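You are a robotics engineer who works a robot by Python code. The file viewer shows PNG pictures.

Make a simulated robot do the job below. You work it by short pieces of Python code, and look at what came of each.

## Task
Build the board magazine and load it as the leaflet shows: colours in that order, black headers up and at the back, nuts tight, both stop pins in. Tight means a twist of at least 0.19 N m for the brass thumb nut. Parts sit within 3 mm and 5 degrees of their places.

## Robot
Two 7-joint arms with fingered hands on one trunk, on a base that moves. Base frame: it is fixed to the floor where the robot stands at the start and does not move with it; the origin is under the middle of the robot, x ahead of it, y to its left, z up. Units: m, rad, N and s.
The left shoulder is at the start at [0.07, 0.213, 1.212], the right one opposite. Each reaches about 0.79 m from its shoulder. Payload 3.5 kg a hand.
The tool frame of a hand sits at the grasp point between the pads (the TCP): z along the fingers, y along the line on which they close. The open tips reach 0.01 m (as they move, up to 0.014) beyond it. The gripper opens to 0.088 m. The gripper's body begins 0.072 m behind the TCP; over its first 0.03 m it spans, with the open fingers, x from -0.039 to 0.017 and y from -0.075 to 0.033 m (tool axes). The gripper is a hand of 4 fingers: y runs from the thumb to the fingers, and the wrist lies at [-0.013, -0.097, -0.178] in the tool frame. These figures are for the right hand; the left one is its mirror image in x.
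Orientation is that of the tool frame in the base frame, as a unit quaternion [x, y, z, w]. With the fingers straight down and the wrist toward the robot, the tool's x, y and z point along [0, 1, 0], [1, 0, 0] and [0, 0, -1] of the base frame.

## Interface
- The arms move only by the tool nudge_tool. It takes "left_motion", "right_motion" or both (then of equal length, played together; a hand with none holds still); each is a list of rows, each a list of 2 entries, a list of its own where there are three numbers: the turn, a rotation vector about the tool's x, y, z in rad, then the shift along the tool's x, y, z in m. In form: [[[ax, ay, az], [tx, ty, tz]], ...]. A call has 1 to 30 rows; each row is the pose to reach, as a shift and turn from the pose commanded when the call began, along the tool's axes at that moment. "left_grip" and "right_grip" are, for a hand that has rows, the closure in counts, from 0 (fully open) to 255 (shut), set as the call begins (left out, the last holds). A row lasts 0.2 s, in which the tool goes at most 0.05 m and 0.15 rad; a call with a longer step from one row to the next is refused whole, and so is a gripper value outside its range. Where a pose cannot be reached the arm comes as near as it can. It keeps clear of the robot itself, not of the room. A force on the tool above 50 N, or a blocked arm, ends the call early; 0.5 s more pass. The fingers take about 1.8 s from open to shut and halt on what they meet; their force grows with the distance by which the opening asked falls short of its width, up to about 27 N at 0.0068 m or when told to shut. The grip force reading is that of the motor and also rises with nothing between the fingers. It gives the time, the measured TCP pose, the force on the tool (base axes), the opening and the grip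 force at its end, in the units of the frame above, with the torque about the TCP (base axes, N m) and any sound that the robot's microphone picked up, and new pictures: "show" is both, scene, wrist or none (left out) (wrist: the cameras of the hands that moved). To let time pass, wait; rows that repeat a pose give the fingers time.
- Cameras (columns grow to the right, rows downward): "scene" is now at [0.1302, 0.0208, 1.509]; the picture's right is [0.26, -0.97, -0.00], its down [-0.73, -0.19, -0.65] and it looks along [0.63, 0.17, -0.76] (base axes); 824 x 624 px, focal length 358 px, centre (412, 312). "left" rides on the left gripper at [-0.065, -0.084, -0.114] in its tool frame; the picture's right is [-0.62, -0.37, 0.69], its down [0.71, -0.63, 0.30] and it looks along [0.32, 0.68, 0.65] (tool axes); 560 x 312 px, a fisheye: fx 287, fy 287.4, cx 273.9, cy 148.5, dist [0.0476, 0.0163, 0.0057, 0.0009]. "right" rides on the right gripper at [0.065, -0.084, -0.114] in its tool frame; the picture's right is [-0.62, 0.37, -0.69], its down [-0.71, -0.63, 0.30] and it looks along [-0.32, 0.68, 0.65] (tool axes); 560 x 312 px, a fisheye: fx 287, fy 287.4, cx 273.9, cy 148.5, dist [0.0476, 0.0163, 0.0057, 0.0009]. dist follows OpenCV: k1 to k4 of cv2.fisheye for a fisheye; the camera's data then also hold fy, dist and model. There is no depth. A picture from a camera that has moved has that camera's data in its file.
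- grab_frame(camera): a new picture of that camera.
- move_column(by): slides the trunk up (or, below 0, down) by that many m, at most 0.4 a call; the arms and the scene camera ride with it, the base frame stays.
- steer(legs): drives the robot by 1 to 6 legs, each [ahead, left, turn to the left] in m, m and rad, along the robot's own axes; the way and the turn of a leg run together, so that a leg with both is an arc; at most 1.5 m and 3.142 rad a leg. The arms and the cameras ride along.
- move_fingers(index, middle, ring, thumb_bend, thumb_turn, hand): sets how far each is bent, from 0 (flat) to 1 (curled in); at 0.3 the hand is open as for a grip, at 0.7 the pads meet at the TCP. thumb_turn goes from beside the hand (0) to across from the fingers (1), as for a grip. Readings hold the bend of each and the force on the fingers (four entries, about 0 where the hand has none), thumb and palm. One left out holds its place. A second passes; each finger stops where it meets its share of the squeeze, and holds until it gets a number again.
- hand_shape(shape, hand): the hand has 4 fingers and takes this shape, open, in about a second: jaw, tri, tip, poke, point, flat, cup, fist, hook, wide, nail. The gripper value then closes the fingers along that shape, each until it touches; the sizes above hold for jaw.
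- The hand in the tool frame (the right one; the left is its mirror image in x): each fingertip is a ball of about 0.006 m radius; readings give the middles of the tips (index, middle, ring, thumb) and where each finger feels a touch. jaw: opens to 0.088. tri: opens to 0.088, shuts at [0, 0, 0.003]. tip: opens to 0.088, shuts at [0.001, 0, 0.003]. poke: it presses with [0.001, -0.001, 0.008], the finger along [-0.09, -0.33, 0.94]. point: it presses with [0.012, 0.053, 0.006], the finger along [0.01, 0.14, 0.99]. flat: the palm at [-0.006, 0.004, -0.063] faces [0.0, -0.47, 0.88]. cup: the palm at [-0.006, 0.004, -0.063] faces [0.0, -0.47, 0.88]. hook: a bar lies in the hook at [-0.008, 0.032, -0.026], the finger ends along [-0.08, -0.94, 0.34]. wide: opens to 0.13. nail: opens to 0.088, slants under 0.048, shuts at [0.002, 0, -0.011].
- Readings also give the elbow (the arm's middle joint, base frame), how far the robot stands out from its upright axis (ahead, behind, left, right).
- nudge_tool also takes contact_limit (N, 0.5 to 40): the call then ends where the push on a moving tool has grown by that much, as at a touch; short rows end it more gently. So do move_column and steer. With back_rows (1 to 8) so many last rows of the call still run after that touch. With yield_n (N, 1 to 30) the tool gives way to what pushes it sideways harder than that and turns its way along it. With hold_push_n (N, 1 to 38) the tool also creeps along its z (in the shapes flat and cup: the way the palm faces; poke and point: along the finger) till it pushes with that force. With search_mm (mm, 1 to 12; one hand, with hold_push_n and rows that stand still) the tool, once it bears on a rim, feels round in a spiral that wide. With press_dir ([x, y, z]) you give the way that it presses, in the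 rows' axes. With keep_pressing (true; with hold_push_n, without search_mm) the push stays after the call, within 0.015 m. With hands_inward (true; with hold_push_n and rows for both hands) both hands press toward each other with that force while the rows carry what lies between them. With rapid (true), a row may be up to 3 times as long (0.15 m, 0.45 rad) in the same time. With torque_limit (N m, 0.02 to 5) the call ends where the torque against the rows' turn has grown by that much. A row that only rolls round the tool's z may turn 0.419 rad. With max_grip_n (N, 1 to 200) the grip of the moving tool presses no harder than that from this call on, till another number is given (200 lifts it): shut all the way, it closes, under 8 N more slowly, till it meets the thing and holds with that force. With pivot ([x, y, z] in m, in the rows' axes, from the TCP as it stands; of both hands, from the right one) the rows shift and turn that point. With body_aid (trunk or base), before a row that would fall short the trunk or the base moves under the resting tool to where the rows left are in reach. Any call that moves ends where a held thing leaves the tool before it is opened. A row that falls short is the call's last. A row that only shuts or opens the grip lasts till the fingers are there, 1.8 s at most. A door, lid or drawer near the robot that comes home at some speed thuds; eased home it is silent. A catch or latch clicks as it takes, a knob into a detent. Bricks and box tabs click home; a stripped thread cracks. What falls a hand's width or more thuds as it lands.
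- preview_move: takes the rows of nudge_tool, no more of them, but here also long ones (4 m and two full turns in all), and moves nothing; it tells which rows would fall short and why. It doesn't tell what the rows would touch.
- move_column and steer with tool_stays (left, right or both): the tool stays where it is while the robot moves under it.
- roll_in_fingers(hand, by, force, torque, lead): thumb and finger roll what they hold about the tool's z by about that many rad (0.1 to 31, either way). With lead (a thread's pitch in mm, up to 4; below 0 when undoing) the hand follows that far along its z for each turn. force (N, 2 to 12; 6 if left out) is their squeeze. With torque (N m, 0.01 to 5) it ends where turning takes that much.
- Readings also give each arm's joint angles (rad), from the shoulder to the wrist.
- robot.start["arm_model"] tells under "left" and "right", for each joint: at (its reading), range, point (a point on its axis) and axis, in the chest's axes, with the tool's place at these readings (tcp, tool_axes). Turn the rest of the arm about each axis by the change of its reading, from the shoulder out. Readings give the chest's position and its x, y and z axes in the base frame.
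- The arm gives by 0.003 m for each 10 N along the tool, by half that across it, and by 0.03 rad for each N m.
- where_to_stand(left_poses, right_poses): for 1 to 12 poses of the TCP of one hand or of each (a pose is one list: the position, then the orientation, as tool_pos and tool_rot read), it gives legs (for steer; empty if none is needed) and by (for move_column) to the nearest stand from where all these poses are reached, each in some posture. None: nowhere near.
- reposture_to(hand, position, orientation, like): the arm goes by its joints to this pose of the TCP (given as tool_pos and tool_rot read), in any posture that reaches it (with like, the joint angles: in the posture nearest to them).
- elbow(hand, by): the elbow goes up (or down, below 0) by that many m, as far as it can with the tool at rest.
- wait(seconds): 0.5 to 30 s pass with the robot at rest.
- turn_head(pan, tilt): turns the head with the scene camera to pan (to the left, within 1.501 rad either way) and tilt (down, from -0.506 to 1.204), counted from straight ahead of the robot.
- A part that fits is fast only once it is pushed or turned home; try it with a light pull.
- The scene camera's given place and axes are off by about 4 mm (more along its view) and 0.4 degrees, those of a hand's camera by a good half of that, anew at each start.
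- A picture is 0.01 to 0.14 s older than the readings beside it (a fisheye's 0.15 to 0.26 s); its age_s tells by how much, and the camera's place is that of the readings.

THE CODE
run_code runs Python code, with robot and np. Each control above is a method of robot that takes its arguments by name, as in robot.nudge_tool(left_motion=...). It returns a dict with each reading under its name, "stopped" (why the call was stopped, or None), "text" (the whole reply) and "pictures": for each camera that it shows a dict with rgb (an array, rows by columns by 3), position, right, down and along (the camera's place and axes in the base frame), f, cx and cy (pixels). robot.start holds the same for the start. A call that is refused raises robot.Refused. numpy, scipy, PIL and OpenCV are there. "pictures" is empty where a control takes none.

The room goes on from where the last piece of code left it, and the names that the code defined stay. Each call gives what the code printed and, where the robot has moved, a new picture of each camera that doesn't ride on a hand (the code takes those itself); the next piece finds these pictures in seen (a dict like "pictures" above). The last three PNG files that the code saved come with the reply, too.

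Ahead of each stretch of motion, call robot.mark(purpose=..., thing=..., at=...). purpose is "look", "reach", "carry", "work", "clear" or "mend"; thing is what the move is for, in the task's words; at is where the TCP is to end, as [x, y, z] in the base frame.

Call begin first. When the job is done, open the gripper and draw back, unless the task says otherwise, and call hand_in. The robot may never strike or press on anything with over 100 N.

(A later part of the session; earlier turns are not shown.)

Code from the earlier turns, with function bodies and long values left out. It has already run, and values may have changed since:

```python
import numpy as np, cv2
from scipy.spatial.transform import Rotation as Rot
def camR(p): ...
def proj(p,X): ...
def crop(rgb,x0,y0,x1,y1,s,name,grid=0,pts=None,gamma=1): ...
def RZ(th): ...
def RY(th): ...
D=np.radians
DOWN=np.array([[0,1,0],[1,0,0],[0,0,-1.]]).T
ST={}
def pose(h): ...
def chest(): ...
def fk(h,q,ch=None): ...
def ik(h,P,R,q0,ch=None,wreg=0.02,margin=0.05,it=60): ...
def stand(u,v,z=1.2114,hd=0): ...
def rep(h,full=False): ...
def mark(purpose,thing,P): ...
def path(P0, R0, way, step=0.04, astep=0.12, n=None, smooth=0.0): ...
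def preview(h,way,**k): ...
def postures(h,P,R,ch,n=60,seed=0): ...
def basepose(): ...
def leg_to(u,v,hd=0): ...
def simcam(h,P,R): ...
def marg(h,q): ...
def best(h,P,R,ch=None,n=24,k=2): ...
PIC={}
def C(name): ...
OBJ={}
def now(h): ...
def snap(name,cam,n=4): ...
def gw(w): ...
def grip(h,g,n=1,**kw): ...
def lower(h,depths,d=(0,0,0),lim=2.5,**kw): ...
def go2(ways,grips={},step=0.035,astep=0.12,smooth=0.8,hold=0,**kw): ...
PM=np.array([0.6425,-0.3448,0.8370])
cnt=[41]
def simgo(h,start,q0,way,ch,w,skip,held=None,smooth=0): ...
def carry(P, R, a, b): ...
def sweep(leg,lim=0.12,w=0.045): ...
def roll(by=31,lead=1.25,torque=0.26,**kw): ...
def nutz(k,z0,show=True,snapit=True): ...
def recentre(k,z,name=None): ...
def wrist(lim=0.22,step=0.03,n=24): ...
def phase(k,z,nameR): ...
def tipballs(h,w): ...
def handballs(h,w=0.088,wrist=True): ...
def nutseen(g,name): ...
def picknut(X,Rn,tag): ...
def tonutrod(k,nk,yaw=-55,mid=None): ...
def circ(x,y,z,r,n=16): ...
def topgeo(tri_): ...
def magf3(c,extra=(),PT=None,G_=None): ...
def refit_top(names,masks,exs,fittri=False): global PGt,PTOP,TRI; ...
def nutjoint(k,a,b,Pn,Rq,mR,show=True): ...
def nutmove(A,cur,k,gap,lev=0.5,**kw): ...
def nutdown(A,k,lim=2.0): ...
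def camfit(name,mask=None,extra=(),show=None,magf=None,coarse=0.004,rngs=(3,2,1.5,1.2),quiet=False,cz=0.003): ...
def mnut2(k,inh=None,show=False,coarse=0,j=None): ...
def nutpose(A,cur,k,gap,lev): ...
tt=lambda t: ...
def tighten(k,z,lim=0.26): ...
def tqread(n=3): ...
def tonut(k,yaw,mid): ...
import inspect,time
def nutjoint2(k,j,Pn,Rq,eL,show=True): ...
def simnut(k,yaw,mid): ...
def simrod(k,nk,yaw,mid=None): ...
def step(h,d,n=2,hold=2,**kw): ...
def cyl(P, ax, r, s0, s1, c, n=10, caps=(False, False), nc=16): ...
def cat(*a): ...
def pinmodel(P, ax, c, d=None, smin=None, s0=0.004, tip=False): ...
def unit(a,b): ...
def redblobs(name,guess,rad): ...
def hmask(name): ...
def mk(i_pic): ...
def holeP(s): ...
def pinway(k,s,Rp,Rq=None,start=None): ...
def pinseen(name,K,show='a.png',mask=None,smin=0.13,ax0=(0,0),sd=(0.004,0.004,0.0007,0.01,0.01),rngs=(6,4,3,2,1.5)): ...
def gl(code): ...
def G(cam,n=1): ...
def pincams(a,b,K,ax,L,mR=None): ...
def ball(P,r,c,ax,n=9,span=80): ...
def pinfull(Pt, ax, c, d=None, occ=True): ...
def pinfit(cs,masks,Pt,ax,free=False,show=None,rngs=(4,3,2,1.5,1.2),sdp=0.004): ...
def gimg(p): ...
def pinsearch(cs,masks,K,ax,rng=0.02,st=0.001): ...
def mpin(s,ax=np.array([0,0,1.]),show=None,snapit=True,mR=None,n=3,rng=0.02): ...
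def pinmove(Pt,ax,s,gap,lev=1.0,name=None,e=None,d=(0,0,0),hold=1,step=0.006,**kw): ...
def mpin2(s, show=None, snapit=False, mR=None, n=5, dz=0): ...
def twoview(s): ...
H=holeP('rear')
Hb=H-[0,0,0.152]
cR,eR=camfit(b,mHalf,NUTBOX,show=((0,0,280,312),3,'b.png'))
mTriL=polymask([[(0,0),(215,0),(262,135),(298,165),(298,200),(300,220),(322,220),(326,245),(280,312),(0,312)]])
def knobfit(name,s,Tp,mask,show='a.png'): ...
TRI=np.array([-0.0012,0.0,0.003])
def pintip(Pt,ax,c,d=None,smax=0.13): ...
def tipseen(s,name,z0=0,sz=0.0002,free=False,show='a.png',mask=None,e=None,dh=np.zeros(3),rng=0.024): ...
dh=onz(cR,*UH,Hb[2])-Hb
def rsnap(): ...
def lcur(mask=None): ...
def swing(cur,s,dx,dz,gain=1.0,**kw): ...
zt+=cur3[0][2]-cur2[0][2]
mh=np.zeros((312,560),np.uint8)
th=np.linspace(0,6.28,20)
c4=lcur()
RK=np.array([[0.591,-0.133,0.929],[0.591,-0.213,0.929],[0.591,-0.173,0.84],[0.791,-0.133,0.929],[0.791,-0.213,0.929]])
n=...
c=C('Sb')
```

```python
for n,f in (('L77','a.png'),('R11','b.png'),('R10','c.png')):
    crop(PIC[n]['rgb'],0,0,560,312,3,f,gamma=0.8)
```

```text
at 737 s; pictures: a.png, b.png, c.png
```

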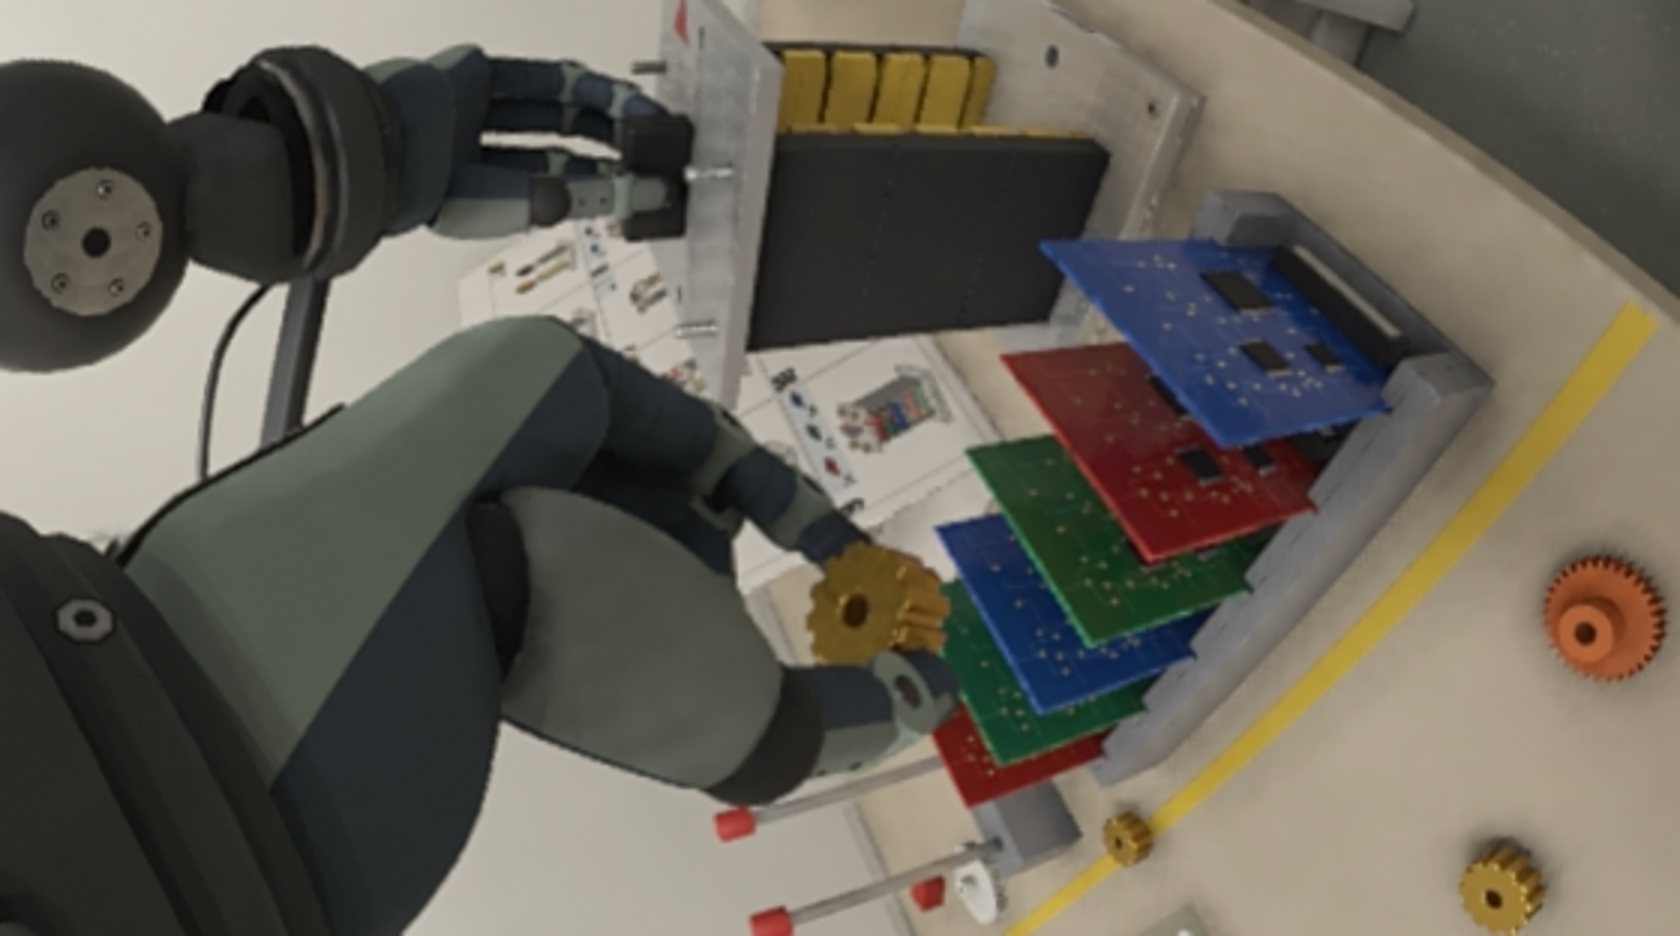

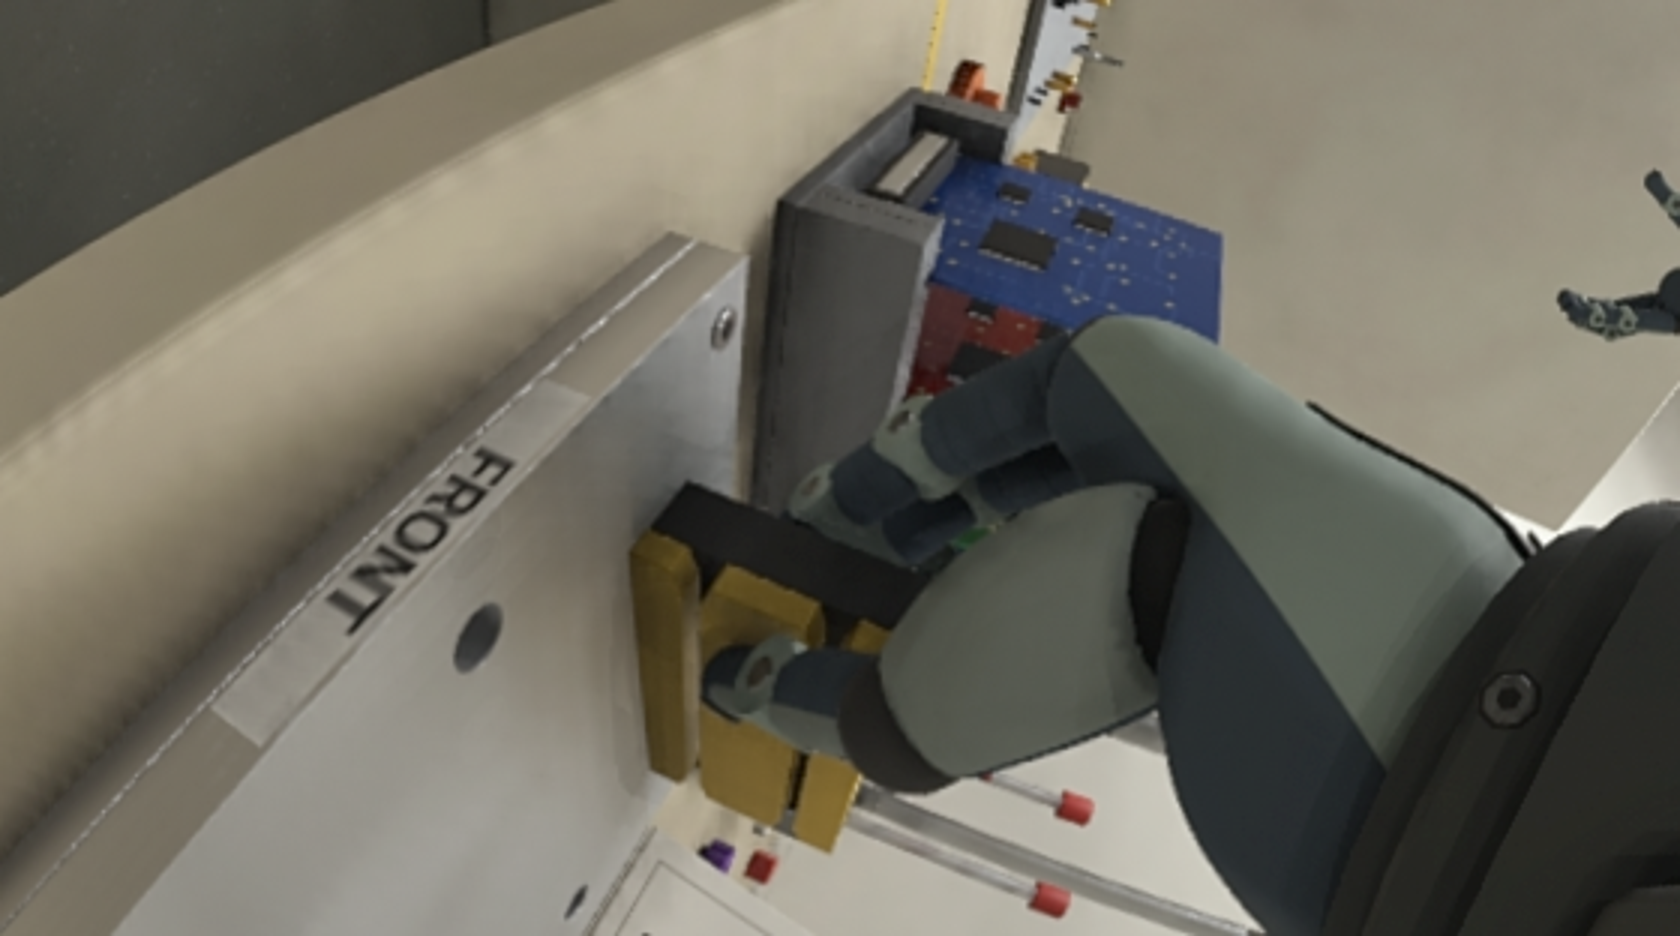

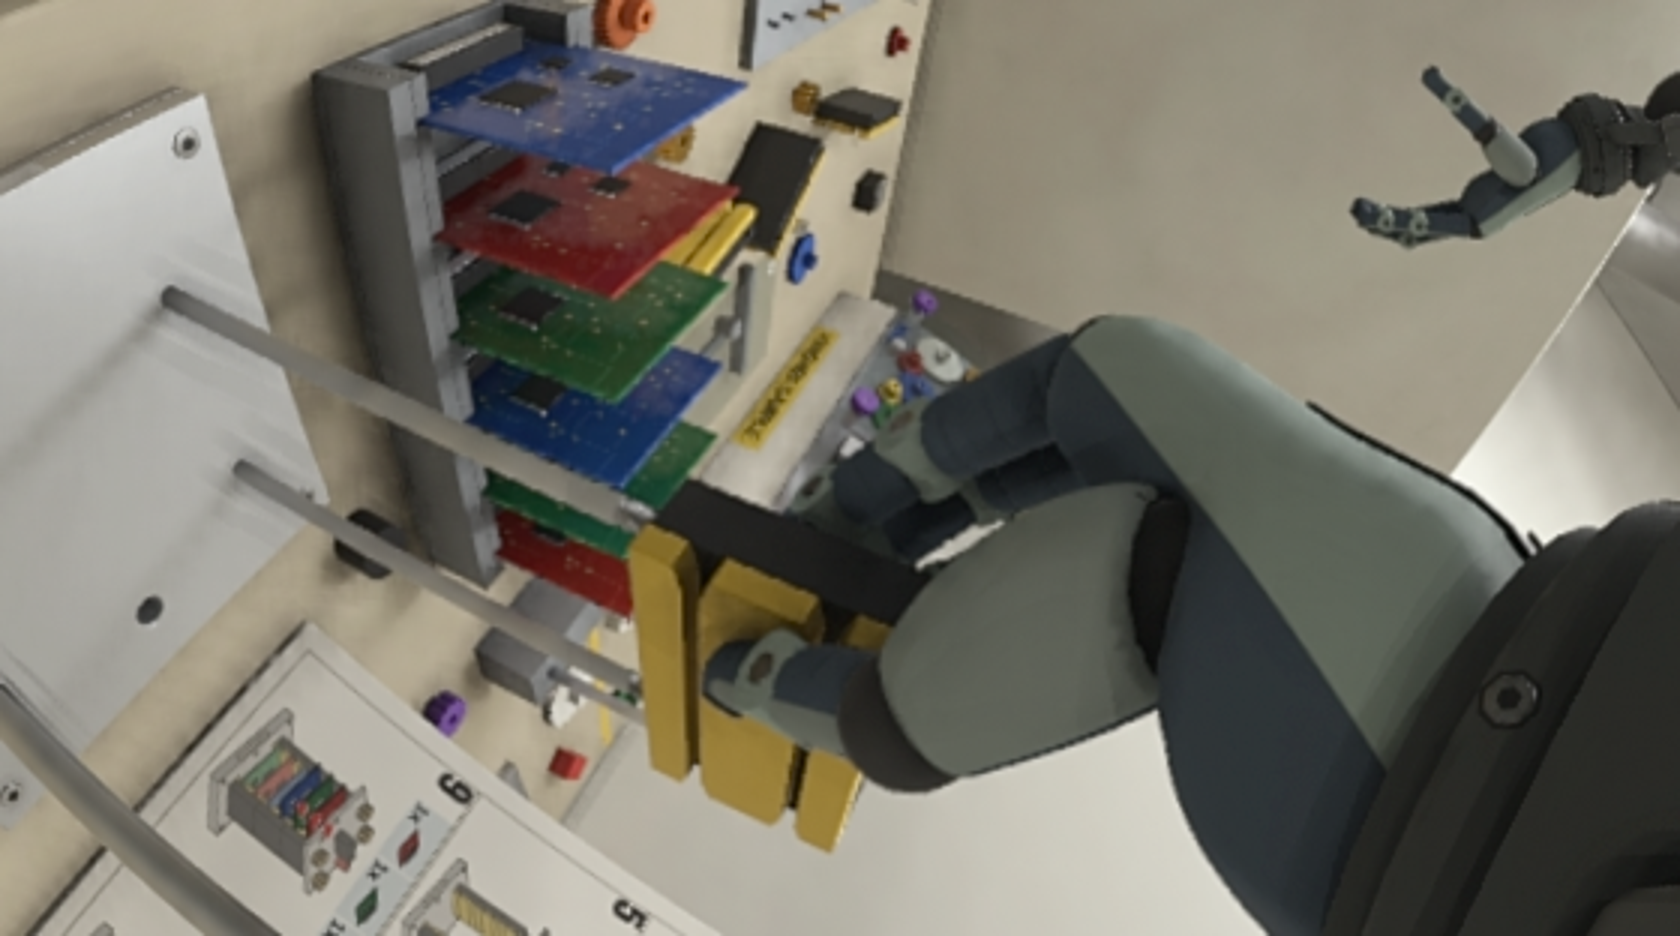

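```python
RINS=np.array([[0,-1,0],[0,0,-1],[1,0,0.]]).T; print(RINS,np.linalg.det(RINS))
ZS=[0.849+0.024*k for k in range(6)]; UB=[0.591+0.04*i for i in range(6)]; VR=-0.173; VM=PM[1]
AXR=np.array([1,0,-1.])/np.sqrt(2)
def rollR(f,sg,R0=DOWN): return Rot.from_rotvec(AXR*np.pi*f*sg).as_matrix()@R0
def boardway(i,k,sg,phi=0):
    Q=RY(phi); Pg=np.array([UB[i],VR,0.918]); Pi=np.array([0.50,VM,ZS[k]])
    w=[(Pg+[0,0,0.115],DOWN@Q),(np.array([0.55,-0.21,1.04]),rollR(0.15,sg)@Q),(np.array([0.50,-0.27,1.02]),rollR(0.5,sg)@Q),(np.array([0.48,-0.33,(1.0+ZS[k])/2]),rollR(0.85,sg)@Q),(Pi+[-0.015,0,0],RINS@Q),(Pi+[0.052,0,0],RINS@Q)]
    return (Pg,DOWN@Q),w
def simq(h,start,q0,way,ch):
    q=np.array(q0,float); me=0; mm=9; Q=[]
    for P,R in path(*start,way,0.025,0.12,smooth=0.8):
        q,ep,er,pts=ik(h,P,R,q,ch); me=max(me,ep+0.2*er); mm=min(mm,marg(h,q)); Q.append(q.copy())
    return np.array(Q),me,mm,pts
q0=np.array(ST['right_joint angles']); t0=time.time()
for st in [(0.19,-0.136,1.272,-0.325),(0.18,-0.135,1.272,0),(0.12,-0.135,1.2,0),(0.15,-0.05,1.2,0),(0.15,-0.2,1.2,0.3)]:
    ch=stand(*st)
    for i,k in[(2,0),(5,5)]:
        s,w=boardway(i,k,1); Q,me,mm,pts=simq('right',pose('right'),q0,[(np.array([0.55,-0.3,1.05]),DOWN),(s[0]+[0,0,0.06],DOWN),s],ch); qa=Q[-1]; o=[(qa.round(2).tolist(),round(me,3))]
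        for sg in(1,-1):
            s,w=boardway(i,k,sg); Q,me,mm,pts=simq('right',s,qa,w,ch); o.append((sg,Q[-1].round(2).tolist(),round(float(me),3),round(float(mm),2)))
        print(st,i,k,o)
print(time.time()-t0)
```

```text
[[ 0.  0.  1.]
 [-1.  0.  0.]
 [ 0. -1.  0.]] 1.0
(0.19, -0.136, 1.272, -0.325) 2 0 [([1.78, -0.32, 0.84, 1.49, 0.75, 0.39, -0.06], np.float64(0.0)), (1, [1.48, -0.22, 0.12, 1.95, -0.05, 1.38, 2.91], 0.039, 0.05), (-1, [1.44, -0.35, 0.19, 1.92, 0.72, 1.36, -2.62], 0.064, 0.05)]
(0.19, -0.136, 1.272, -0.325) 5 5 [([1.27, -0.35, 1.62, 0.55, 0.76, 0.54, -1.3], np.float64(0.0)), (1, [1.74, 0.17, 0.57, 2.34, 0.5, 1.39, 2.95], 0.055, 0.05), (-1, [1.48, 0.26, 0.92, 2.31, 1.42, 1.42, -2.79], 0.068, 0.05)]
(0.18, -0.135, 1.272, 0) 2 0 [([2.04, -0.35, 0.35, 1.81, 0.44, 0.38, 0.46], np.float64(0.04)), (1, [1.39, -0.02, -0.03, 2.06, -0.28, 1.59, 2.89], 0.095, 0.05), (-1, [1.25, -0.35, 0.01, 1.95, 1.42, 1.24, -1.6], 0.099, 0.05)]
(0.18, -0.135, 1.272, 0) 5 5 [([1.86, -0.35, 0.14, 1.26, 0.25, 0.03, 0.29], np.float64(0.039)), (1, [0.8, 0.9, 1.62, 2.46, 1.42, 1.66, 2.95], 0.112, 0.05), (-1, [1.74, -0.35, 0.2, 2.46, 1.42, 1.19, -1.56], 0.116, 0.05)]
(0.12, -0.135, 1.2, 0) 2 0 [([2.11, -0.13, 0.53, 1.67, 0.55, 0.19, 0.18], np.float64(0.0)), (1, [1.72, 0.12, 0.08, 2.21, -0.16, 1.4, 2.85], 0.086, 0.05), (-1, [1.53, -0.35, 0.07, 2.14, 1.42, 1.24, -1.59], 0.058, 0.05)]
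(0.12, -0.135, 1.2, 0) 5 5 [([1.84, -0.19, 0.43, 0.96, 0.48, -0.18, -0.08], np.float64(0.0)), (1, [0.43, 0.85, 2.52, 2.46, 1.42, 1.32, 2.4], 0.099, 0.05), (-1, [1.92, 0.16, 0.54, 2.46, 1.42, 1.19, -2.18], 0.087, 0.05)]
(0.15, -0.05, 1.2, 0) 2 0 [([2.28, -0.35, 0.01, 1.94, -0.02, 0.3, 0.35], np.float64(0.008)), (1, [1.03, 1.19, 0.77, 2.22, -1.03, 0.82, 1.03], 0.094, 0.05), (-1, [1.5, 0.2, 0.16, 2.19, 1.42, 1.65, -1.97], 0.101, 0.05)]
(0.15, -0.05, 1.2, 0) 5 5 [([2.04, -0.25, -0.06, 1.36, -0.02, -0.04, 0.26], np.float64(0.007)), (1, [1.96, 0.63, -0.38, 2.46, -1.42, 0.89, 1.41], 0.096, 0.05), (-1, [1.82, 0.03, -0.04, 2.46, 1.42, 1.65, -1.72], 0.125, 0.05)]
(0.15, -0.2, 1.2, 0.3) 2 0 [([2.3, -0.35, 0.18, 1.97, 0.31, 0.22, 0.69], np.float64(0.092)), (1, [1.48, 0.49, 0.32, 2.36, -0.0, 1.77, 2.8], 0.168, 0.05), (-1, [1.54, -0.35, 0.15, 2.3, 1.42, 0.96, -1.36], 0.113, 0.05)]
(0.15, -0.2, 1.2, 0.3) 5 5 [([2.08, -0.31, -0.11, 1.48, 0.09, -0.04, 0.56], np.float64(0.094)), (1, [1.58, -0.35, -0.44, 2.46, -0.95, 1.86, 2.95], 0.299, 0.05), (-1, [1.88, -0.35, 0.37, 2.46, 1.42, 0.71, -1.44], 0.149, 0.05)]
39.71092867851257
at 737 s; pictures: none, as the robot has not moved
```

```python
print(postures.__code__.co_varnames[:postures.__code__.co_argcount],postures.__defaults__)
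print('shoulder',fk('right',ST['right_joint angles'])[2].round(3))
t0=time.time()
for st in [(0.18,-0.135,1.272,0),(0.05,-0.10,1.15,0),(0.05,-0.25,1.15,0),(0.05,0.0,1.15,0)]:
    ch=stand(*st); print(st)
    for nm_,P,R in[('ins0',(0.50,VM,ZS[0]),RINS),('ins5',(0.50,VM,ZS[5]),RINS),('pick5',(0.791,VR,0.918),DOWN)]:
        print('  ',nm_); o=best('right',P,R,ch,n=20,k=3)
print(time.time()-t0)
```

```text
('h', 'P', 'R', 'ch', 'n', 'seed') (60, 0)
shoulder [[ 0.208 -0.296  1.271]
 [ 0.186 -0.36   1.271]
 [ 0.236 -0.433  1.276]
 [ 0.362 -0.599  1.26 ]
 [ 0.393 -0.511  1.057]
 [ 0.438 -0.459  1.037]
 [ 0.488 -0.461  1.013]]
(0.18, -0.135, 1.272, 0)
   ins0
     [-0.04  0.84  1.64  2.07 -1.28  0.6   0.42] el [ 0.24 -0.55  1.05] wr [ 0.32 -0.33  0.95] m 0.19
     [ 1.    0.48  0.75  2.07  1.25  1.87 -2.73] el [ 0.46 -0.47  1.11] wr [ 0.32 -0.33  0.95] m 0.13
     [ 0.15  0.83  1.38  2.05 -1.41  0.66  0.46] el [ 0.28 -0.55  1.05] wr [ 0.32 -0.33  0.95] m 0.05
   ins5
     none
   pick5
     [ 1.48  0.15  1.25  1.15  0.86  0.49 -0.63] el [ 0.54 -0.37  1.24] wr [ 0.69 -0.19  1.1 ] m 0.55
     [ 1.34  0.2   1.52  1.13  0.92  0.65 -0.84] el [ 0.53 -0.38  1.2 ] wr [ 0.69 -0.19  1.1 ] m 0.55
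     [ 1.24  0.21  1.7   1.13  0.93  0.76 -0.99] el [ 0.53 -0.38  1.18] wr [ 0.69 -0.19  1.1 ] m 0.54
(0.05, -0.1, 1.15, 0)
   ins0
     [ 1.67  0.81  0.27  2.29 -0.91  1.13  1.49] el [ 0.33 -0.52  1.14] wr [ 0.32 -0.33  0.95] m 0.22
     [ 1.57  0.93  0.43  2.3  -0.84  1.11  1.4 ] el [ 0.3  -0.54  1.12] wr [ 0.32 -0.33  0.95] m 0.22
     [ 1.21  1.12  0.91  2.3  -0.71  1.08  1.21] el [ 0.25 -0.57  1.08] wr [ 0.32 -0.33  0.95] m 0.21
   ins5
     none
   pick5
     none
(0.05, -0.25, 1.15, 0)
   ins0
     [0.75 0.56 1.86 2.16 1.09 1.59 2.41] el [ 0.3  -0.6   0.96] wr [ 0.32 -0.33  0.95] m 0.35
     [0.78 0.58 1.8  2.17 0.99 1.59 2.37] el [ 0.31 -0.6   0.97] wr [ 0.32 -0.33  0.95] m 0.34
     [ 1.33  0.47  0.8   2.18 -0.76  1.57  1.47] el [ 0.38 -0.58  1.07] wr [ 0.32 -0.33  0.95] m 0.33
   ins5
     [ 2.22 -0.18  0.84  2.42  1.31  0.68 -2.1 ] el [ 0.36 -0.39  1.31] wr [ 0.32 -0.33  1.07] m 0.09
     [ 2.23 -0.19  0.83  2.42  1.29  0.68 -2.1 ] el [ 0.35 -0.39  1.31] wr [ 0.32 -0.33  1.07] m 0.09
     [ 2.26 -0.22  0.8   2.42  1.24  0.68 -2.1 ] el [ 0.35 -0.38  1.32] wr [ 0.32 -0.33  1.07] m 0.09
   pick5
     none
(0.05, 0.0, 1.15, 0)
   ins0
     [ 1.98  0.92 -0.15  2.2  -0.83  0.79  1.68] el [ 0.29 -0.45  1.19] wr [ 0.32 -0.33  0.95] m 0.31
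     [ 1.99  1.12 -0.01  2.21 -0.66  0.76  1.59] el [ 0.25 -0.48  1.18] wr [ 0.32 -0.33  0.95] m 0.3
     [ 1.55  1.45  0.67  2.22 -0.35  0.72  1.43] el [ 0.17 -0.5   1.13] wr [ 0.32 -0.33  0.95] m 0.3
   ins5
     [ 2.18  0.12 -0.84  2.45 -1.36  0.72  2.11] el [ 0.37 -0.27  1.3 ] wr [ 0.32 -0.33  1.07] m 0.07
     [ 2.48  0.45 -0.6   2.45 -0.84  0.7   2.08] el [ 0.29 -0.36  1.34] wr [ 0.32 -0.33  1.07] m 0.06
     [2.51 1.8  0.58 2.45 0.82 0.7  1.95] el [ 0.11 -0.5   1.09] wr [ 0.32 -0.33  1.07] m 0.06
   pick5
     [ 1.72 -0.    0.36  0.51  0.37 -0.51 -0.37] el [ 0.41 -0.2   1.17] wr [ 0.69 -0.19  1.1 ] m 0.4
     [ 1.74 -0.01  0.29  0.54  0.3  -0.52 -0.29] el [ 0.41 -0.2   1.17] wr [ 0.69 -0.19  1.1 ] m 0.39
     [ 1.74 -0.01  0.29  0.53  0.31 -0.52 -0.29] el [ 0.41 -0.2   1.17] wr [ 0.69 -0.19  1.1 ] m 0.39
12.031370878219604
at 737 s; pictures: none, as the robot has not moved
```

```python
SEED={'ins':[[1.98,0.92,-0.15,2.2,-0.83,0.79,1.68],[1.55,1.45,0.67,2.22,-0.35,0.72,1.43],[1.2,0.6,0.3,1.9,-0.6,1.0,1.8],[2.2,1.2,0,2.0,-0.3,0.5,1.6]],'pick':[[1.48,0.15,1.25,1.15,0.86,0.49,-0.63],[2.0,0.2,0.5,1.5,0.3,0,-0.4],[2.2,0.5,0.5,1.5,0,0,-0.8]]}
def bm(kind,P,R,ch):
    b=(-1,None)
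    for s in SEED[kind]:
        q,ep,er,pts=ik('right',np.array(P),R,np.array(s),ch,margin=0.3,it=40)
        if ep+0.2*er<0.001 and marg('right',q)>b[0]: b=(marg('right',q),q)
    return b
t0=time.time(); rows=[]
for ub in(0.04,0.10,0.16):
  for vb in(-0.03,0.05,0.13):
    for hd in(0,-0.3):
        ch=stand(ub,vb,1.272,hd); o=[bm('ins',(0.49,VM,ZS[0]),RINS,ch),bm('ins',(0.49,VM,ZS[2]),RINS,ch),bm('ins',(0.49,VM,ZS[5]),RINS,ch),bm('pick',(UB[0],VR,1.03),DOWN,ch),bm('pick',(UB[2],VR,0.918),DOWN,ch),bm('pick',(UB[3],VR,0.918),DOWN,ch),bm('pick',(UB[5],VR,0.918),DOWN,ch)]
        print(ub,vb,hd,[round(float(a[0]),2) for a in o],[None if a[1] is None else round(float(a[1][6]),1) for a in o],[None if a[1] is None else round(float(a[1][3]),1) for a in o])
print(time.time()-t0)
```

```text
0.04 -0.03 0 [0.63, 0.52, -1.0, 0.67, 0.74, 0.68, -1.0] [1.5, 1.6, None, -0.1, -0.8, -0.9, None] [1.8, 2.0, None, 1.8, 1.2, 0.9, None]
0.04 -0.03 -0.3 [0.84, 0.66, 0.45, 0.44, 0.3, -1.0, -1.0] [1.9, 1.9, 2.0, -0.7, -1.7, None, None] [1.7, 1.9, 2.1, 1.4, 0.6, None, None]
0.04 0.05 0 [0.72, 0.63, 0.42, 0.64, 0.84, 0.85, -1.0] [1.6, 1.6, 1.8, -0.4, -0.9, -1.0, None] [1.7, 1.9, 2.1, 1.9, 1.3, 1.0, None]
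0.04 0.05 -0.3 [0.94, 0.78, 0.57, 0.54, 0.42, -1.0, -1.0] [1.7, 1.9, 2.0, -0.8, -1.1, None, None] [1.6, 1.7, 1.9, 1.5, 0.7, None, None]
0.04 0.13 0 [0.76, 0.82, 0.62, 0.65, 0.93, 0.87, -1.0] [1.7, 1.7, 1.9, -0.6, -1.1, -1.1, None] [1.5, 1.7, 1.9, 1.8, 1.2, 0.9, None]
0.04 0.13 -0.3 [1.0, 0.96, 0.76, 0.66, 0.52, -1.0, -1.0] [1.7, 1.8, 2.0, -0.5, -1.2, None, None] [1.4, 1.6, 1.8, 1.5, 0.6, None, None]
0.1 -0.03 0 [0.31, 0.34, -1.0, 0.41, 0.68, 0.72, 0.59] [1.2, 1.1, None, 0.0, -0.7, -0.7, -0.9] [1.9, 2.1, None, 2.1, 1.6, 1.3, 0.7]
0.1 -0.03 -0.3 [0.68, 0.52, 0.3, 0.4, 0.47, 0.34, -1.0] [1.4, 1.6, 1.9, -0.1, -0.8, -0.9, None] [1.8, 2.0, 2.2, 1.8, 1.2, 0.8, None]
0.1 0.05 0 [0.49, 0.51, -1.0, 0.39, 0.83, 0.83, 0.75] [1.4, 1.4, None, -0.3, -0.4, -0.9, -1.0] [1.8, 2.0, None, 2.1, 1.6, 1.4, 0.8]
0.1 0.05 -0.3 [0.79, 0.63, 0.4, 0.59, 0.66, 0.52, -1.0] [1.5, 1.7, 1.7, -0.3, -0.9, -1.0, None] [1.7, 1.9, 2.1, 1.8, 1.2, 0.9, None]
0.1 0.13 0 [0.58, 0.69, 0.5, 0.48, 0.94, 0.93, 0.75] [1.6, 1.4, 1.6, -0.8, -0.6, -0.6, -0.6] [1.6, 1.8, 2.0, 2.0, 1.6, 1.4, 0.8]
0.1 0.13 -0.3 [0.89, 0.8, 0.6, 0.71, 0.8, 0.64, -1.0] [1.6, 1.7, 1.8, -0.5, -1.1, -1.1, None] [1.5, 1.7, 1.9, 1.8, 1.2, 0.9, None]
0.16 -0.03 0 [0.3, -1.0, -1.0, -1.0, 0.65, 0.66, 0.74] [0.9, None, None, None, -0.1, -0.2, -0.8] [2.0, None, None, None, 1.9, 1.7, 1.2]
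0.16 -0.03 -0.3 [0.44, 0.38, -1.0, 0.42, 0.61, 0.52, 0.3] [1.2, 1.0, None, 0.0, -0.7, -0.8, -1.7] [1.9, 2.1, None, 2.1, 1.5, 1.3, 0.6]
0.16 0.05 0 [0.3, 0.41, -1.0, -1.0, 0.65, 0.8, 0.84] [1.3, 1.1, None, None, -0.8, -0.8, -0.9] [1.9, 2.1, None, None, 1.9, 1.7, 1.3]
0.16 0.05 -0.3 [0.64, 0.49, -1.0, 0.41, 0.78, 0.71, 0.42] [1.3, 1.3, None, -0.2, -0.8, -0.9, -1.1] [1.8, 2.0, None, 2.1, 1.6, 1.3, 0.7]
0.16 0.13 0 [0.65, 0.61, 0.38, -1.0, 0.69, 0.87, 0.93] [1.2, 1.3, 1.2, None, -1.0, -1.0, -1.1] [1.7, 1.9, 2.1, None, 1.8, 1.6, 1.2]
0.16 0.13 -0.3 [0.77, 0.68, 0.48, 0.49, 0.9, 0.86, 0.52] [1.5, 1.5, 1.7, -0.8, -1.0, -1.0, -1.2] [1.7, 1.8, 2.0, 2.0, 1.5, 1.3, 0.6]
6.055321455001831
at 737 s; pictures: none, as the robot has not moved
```

```python
OBJ['pinRear']=('rod',holeP('rear')[:2],0.83,1.007,0.008)
STB=(0.12,0.12,-0.12); chB=stand(STB[0],STB[1],1.272,STB[2]); ST0=(*basepose()[0],basepose()[1])
def boardway(i,k,sg=1):
    Pg=np.array([UB[i],VR,0.918]); Pi=np.array([0.50,VM,ZS[k]])
    w=[(Pg+[0,0,0.115],DOWN),(np.array([min(UB[i]-0.05,0.58),-0.19,1.045]),rollR(0.08,sg)),(np.array([0.49,-0.26,1.02]),rollR(0.5,sg)),(np.array([0.46,-0.33,(1.0+ZS[k])/2]),rollR(0.88,sg)),(Pi+[-0.03,0,0],RINS),(Pi+[0.052,0,0],RINS)]
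    return (Pg,DOWN),w
q=np.array(ST['right_joint angles']); s=carry(*pose('right'),ST0,STB); order=[4,5,3,0,2,1]
for k,i in enumerate(order):
    s1,w=boardway(i,k); pre=[(s1[0]+[0,0,0.12],DOWN),s1] if k==0 else [(s[0]+[-0.06,0,0],RINS),(np.array([0.46,-0.32,(1.0+ZS[k-1])/2]),rollR(0.88,1)),(np.array([0.50,-0.25,1.0]),rollR(0.5,1)),(s1[0]+[-0.02,0,0.06],DOWN),s1]
    Q,me,mm,pts=simq('right',s,q,pre,chB); q=Q[-1]; print(k,i,'pick',q.round(2),round(me,4),round(mm,2),pts[3].round(2))
    Q,me,mm,pts=simq('right',s1,q,w,chB); q=Q[-1]; s=w[-1]; print('    ins',q.round(2),round(me,4),round(mm,2),pts[3].round(2),'max step',np.abs(np.diff(Q,axis=0)).max().round(2))
TG=np.array([[0.60,VM,0.85],[0.60,VM,0.97],[0.5,VM,0.85],[0.5,VM,0.97]])
for P,ps,pt in[((0.49,-0.05,0.88),-65,20),((0.49,-0.05,0.88),-55,30),((0.47,-0.05,0.87),-50,35),((0.47,-0.05,0.89),-45,45)]:
    R=RZ(D(ps))@RY(D(-pt))@DOWN; c=simcam('left',np.array(P),R); print(P,ps,pt,c['position'].round(2),proj(c,TG).round(0).tolist()); best('left',P,R,chB,n=12,k=2)
```

```text
0 4 pick [ 1.7   0.34  0.59  1.09  0.29 -0.   -0.66] 0.0002 0.53 [ 0.43 -0.22  1.29]
    ins [2.88 2.51 0.15 1.57 0.47 0.24 0.62] 0.0001 0.05 [ 0.11 -0.27  1.04] max step 0.17
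1 5 pick [ 1.6   0.17  0.41  0.75  0.18 -0.23 -0.51] 0.0002 0.06 [ 0.45 -0.17  1.26]
    ins [ 2.92  2.04 -0.37  1.68  0.05  0.21  1.07] 0.0001 0.05 [ 0.12 -0.36  1.13] max step 0.2
2 3 pick [ 1.86 -0.05 -0.23  1.35 -0.27  0.14 -0.  ] 0.0001 0.17 [ 0.45 -0.13  1.33]
    ins [ 2.89  1.96 -0.36  1.76  0.05  0.24  1.15] 0.0002 0.08 [ 0.12 -0.37  1.15] max step 0.15
3 0 pick [ 2.03 -0.01 -0.23  1.91 -0.34  0.5  -0.21] 0.0002 0.22 [ 0.44 -0.14  1.38]
    ins [ 2.85  1.88 -0.32  1.83  0.05  0.27  1.23] 0.0002 0.12 [ 0.13 -0.38  1.17] max step 0.19
4 2 pick [ 1.94 -0.04 -0.22  1.56 -0.28  0.27 -0.07] 0.0002 0.28 [ 0.44 -0.13  1.35]
    ins [ 2.76  1.81 -0.22  1.9   0.07  0.29  1.29] 0.0002 0.21 [ 0.12 -0.38  1.19] max step 0.25
5 1 pick [ 1.99 -0.02 -0.21  1.74 -0.29  0.38 -0.14] 0.0002 0.33 [ 0.44 -0.13  1.37]
    ins [ 2.62  1.7  -0.1   1.96  0.05  0.31  1.39] 0.0002 0.3 [ 0.13 -0.39  1.22] max step 0.37
(0.49, -0.05, 0.88) -65 20 [0.38 0.03 0.96] [[281.0, 64.0], [216.0, 17.0], [326.0, 21.0], [256.0, -38.0]]
     [ 1.08  0.33  1.2   1.79 -0.08  0.61 -1.9 ] el [0.47 0.36 1.13] wr [0.44 0.09 1.01] m 0.72
     [ 0.86  0.38  1.48  1.79  0.05  0.61 -2.1 ] el [0.43 0.38 1.09] wr [0.44 0.09 1.01] m 0.72
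(0.49, -0.05, 0.88) -55 30 [0.36 0.02 0.94] [[332.0, 61.0], [269.0, 9.0], [379.0, 19.0], [308.0, -44.0]]
     [ 0.83  0.34  1.23  1.78 -0.54  0.65 -2.28] el [0.43 0.37 1.07] wr [0.4  0.1  0.99] m 0.72
     [ 0.62  0.38  1.5   1.79 -0.41  0.59 -2.46] el [0.39 0.38 1.04] wr [0.4  0.1  0.99] m 0.55
(0.47, -0.05, 0.87) -50 35 [0.33 0.01 0.91] [[344.0, 62.0], [283.0, 11.0], [389.0, 21.0], [317.0, -40.0]]
     [ 0.51  0.32  1.42  1.75 -0.72  0.52 -2.63] el [0.36 0.37 1.02] wr [0.36 0.1  0.96] m 0.37
     [ 1.08  0.03  0.61  1.68 -1.15  0.88 -2.1 ] el [0.46 0.29 1.11] wr [0.36 0.1  0.96] m 0.32
(0.47, -0.05, 0.89) -45 45 [0.32 0.   0.91] [[393.0, 82.0], [332.0, 29.0], [439.0, 41.0], [366.0, -22.0]]
     [ 0.35  0.28  1.49  1.71 -0.88  0.31 -2.8 ] el [0.32 0.37 1.  ] wr [0.34 0.1  0.95] m 0.2
     [ 0.75  0.15  0.92  1.64 -1.28  0.59 -2.53] el [0.4  0.32 1.05] wr [0.34 0.1  0.95] m 0.18
at 737 s; pictures: none, as the robot has not moved
```

```python
for P,ps,pt,rl in[((0.50,-0.02,0.95),-65,50,0),((0.50,-0.02,0.95),-70,50,0),((0.50,-0.02,0.93),-70,50,15),((0.50,-0.02,0.93),-65,50,-15)]:
    R=RZ(D(ps))@RY(D(-pt))@DOWN@RZ(D(rl)); c=simcam('left',np.array(P),R); print(P,ps,pt,rl,c['position'].round(2),proj(c,TG).round(0).tolist()); best('left',P,R,chB,n=12,k=2)
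```

```text
(0.5, -0.02, 0.95) -65 50 0 [0.38 0.08 0.96] [[400.0, 151.0], [347.0, 101.0], [445.0, 112.0], [386.0, 56.0]]
     [ 0.99  0.5   1.03  1.86 -0.81  0.21 -2.28] el [0.44 0.41 1.11] wr [0.43 0.17 0.99] m 0.65
     [ 0.55  0.59  1.65  1.9  -0.36  0.1  -2.51] el [0.37 0.44 1.05] wr [0.43 0.17 0.99] m 0.49
(0.5, -0.02, 0.95) -70 50 0 [0.39 0.09 0.96] [[387.0, 163.0], [335.0, 114.0], [431.0, 124.0], [374.0, 70.0]]
     [ 1.03  0.51  1.02  1.84 -0.74  0.12 -2.22] el [0.45 0.42 1.12] wr [0.44 0.17 0.99] m 0.68
     [ 0.6   0.6   1.66  1.87 -0.27  0.02 -2.45] el [0.38 0.45 1.06] wr [0.44 0.17 0.99] m 0.55
(0.5, -0.02, 0.93) -70 50 15 [0.41 0.11 0.93] [[362.0, 173.0], [302.0, 136.0], [395.0, 124.0], [330.0, 85.0]]
     [ 1.1   0.48  0.95  1.72 -0.69 -0.05 -2.3 ] el [0.46 0.41 1.13] wr [0.47 0.18 0.98] m 0.7
     [ 1.07  0.5   1.01  1.73 -0.64 -0.07 -2.33] el [0.45 0.41 1.13] wr [0.47 0.18 0.98] m 0.67
(0.5, -0.02, 0.93) -65 50 -15 [0.37 0.06 0.95] [[414.0, 132.0], [370.0, 70.0], [468.0, 103.0], [419.0, 32.0]]
     [ 0.43  0.52  1.66  1.85 -0.51  0.16 -2.43] el [0.34 0.43 1.03] wr [0.4  0.15 0.97] m 0.57
     [ 0.87  0.44  1.04  1.81 -0.96  0.32 -2.18] el [0.43 0.4  1.08] wr [0.4  0.15 0.97] m 0.5
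at 737 s; pictures: none, as the robot has not moved
```

```python
OBSL2=(np.array([0.50,-0.02,0.95]),RZ(D(-65))@RY(D(-46))@DOWN)
PRE=carry(np.array([UB[4]-0.02,VR,1.07]),DOWN,STB,ST0); Pl,Rl=pose('left'); Pr,Rr=pose('right')
wl=[(Pl+[0,0,0.04],Rl),(Pl+[-0.04,0.04,0.085],Rl)]; wr=[(Pr+[0.02,-0.04,0.09],Rot.from_matrix([Rr,PRE[1]]).mean().as_matrix()),PRE]
for h,w,wd,sk in(('left',wl,0.032,['pinRear','tplate']),('right',wr,0.04,[])):
    q,me,mm,res,pts=simgo(h,pose(h),ST[h+'_joint angles'],w,chest(),wd,sk,smooth=0.6); print(h,q.round(2),me,mm,{a:b for a,b in res.items() if b[0]<0.05},preview(h,w)[:30])
print(PRE[0],leg_to(*STB))
```

```text
left [ 2.37  0.1   0.6   1.87  0.14 -0.03 -0.7 ] 0.0 0.38 {'rodBL': (0.024, 0.17, [-0.0, -0.02, 0.0]), 'rodBR': (0.03, 0.17, [-0.0, 0.02, 0.0]), 'colL': (0.033, 0.17, [-0.0, -0.02, 0.0]), 'colR': (0.035, 0.17, [-0.0, 0.02, 0.0]), 'thandle': (0.024, 0.17, [-0.0, -0.02, 0.0]), 'nutBL': (0.015, 0.17, [-0.0, -0.02, 0.0]), 'nutBR': (0.021, 0.17, [-0.0, 0.02, 0.0])} every row is in reach
left fin
right [ 2.15  0.42  0.54  1.43  0.45 -0.1  -0.58] 0.0002 0.42 {'rodFR': (0.048, 0.08, [0.01, 0.02, -0.07]), 'colR': (0.048, 0.08, [0.01, 0.03, -0.05]), 'tplate': (0.036, 0.08, [0.0, -0.03, -0.07]), 'nutFR': (0.038, 0.08, [0.01, 0.02, -0.07])} every row is in reach
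right fi
[ 0.727  -0.5462  1.07  ] [-0.1230864737867738, 0.234307661322891, 0.20455650890285454]
at 737 s; pictures: scene
```

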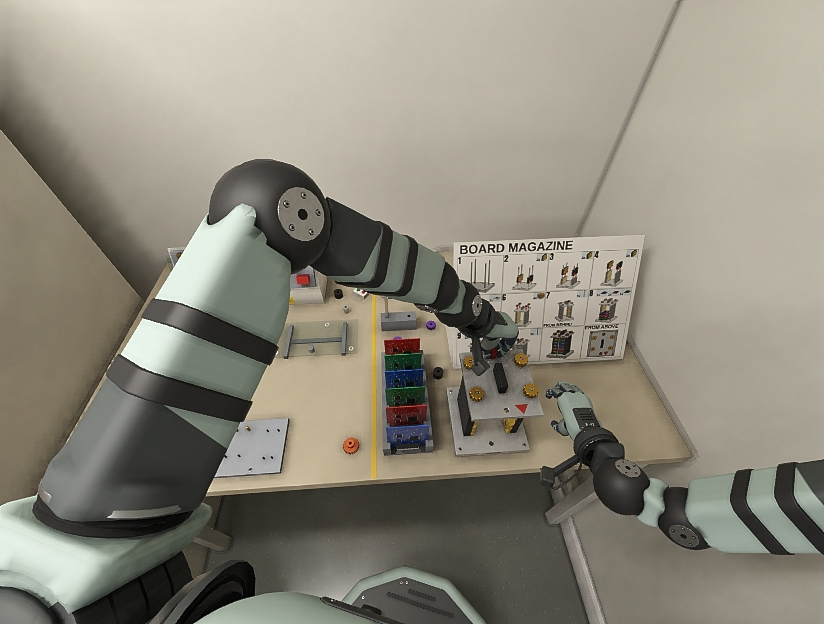

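```python
mark('clear','rear stop pin',wl[-1][0]); grip('left',gw(0.03),max_grip_n=200)
go2({'left':wl,'right':wr},{'right':gw(0.02)},step=0.025,smooth=0.6,hold=1); rep('left'); rep('right')
cnt[0]+=1; now('left'); now('right'); snap('L%d'%cnt[0],'left',5); snap('R%d'%cnt[0],'right',5)
K,ax,cur=knobfit('L%d'%cnt[0],'rear',np.array([0,0,-0.0087]),mTriL,show=None)
crop(PIC['R%d'%cnt[0]]['rgb'],0,0,560,312,3,'b.png',gamma=0.8); crop(PIC['L%d'%cnt[0]]['rgb'],0,0,560,312,3,'a.png',gamma=0.8)
sweep(leg_to(*STB),w=0.03)
```

```text
left P [ 0.6517 -0.3031  1.0864] z [ 0.054  0.026 -0.998] y [ 0.345 -0.938 -0.006] F [-0.3 -0.3 -0.9] T [-0.02 -0.02  0.01] w 0.0286 gf 0.1
   q [2.389, 0.094, 0.597, 1.897, 0.141, -0.024, -0.689] elbow [ 0.532 -0.014  1.471] chest [ 0.1907 -0.1377  1.2719] stopped None t 740.9
right P [ 0.7282 -0.5473  1.0701] z [ 0.004  0.    -1.   ] y [ 0.98  -0.198  0.004] F [ 0.4 -0.1 -1.1] T [ 0.01  0.04 -0.02] w 0.0192 gf 0.1
   q [2.169, 0.422, 0.524, 1.454, 0.435, -0.091, -0.574] elbow [ 0.38  -0.536  1.403] chest [ 0.1907 -0.1377  1.2719] stopped None t 740.9
L129 n [312] med 0.171 [ 2.8  1.3 -1.  -0.7  3.9 -2.9]
knob top [-0.3107  1.4585 17.5229] [-0.31  1.46 -0.18  0.43 -1.56] 0.10947094321791005
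leg [-0.123  0.234  0.205] umax 0.188 {'rodFL': 0.085, 'rodFR': 0.108, 'rodBL': 0.072, 'rodBR': 0.073, 'colL': 0.089, 'colR': 0.089, 'tplate': 0.077, 'thandle': 0.067, 'nutBL': 0.067, 'nutFR': 0.101, 'nutBR': 0.067, 'nutFL': 0.08, 'pinRear': 0.061}
at 741 s; pictures: scene, b.png, a.png
```

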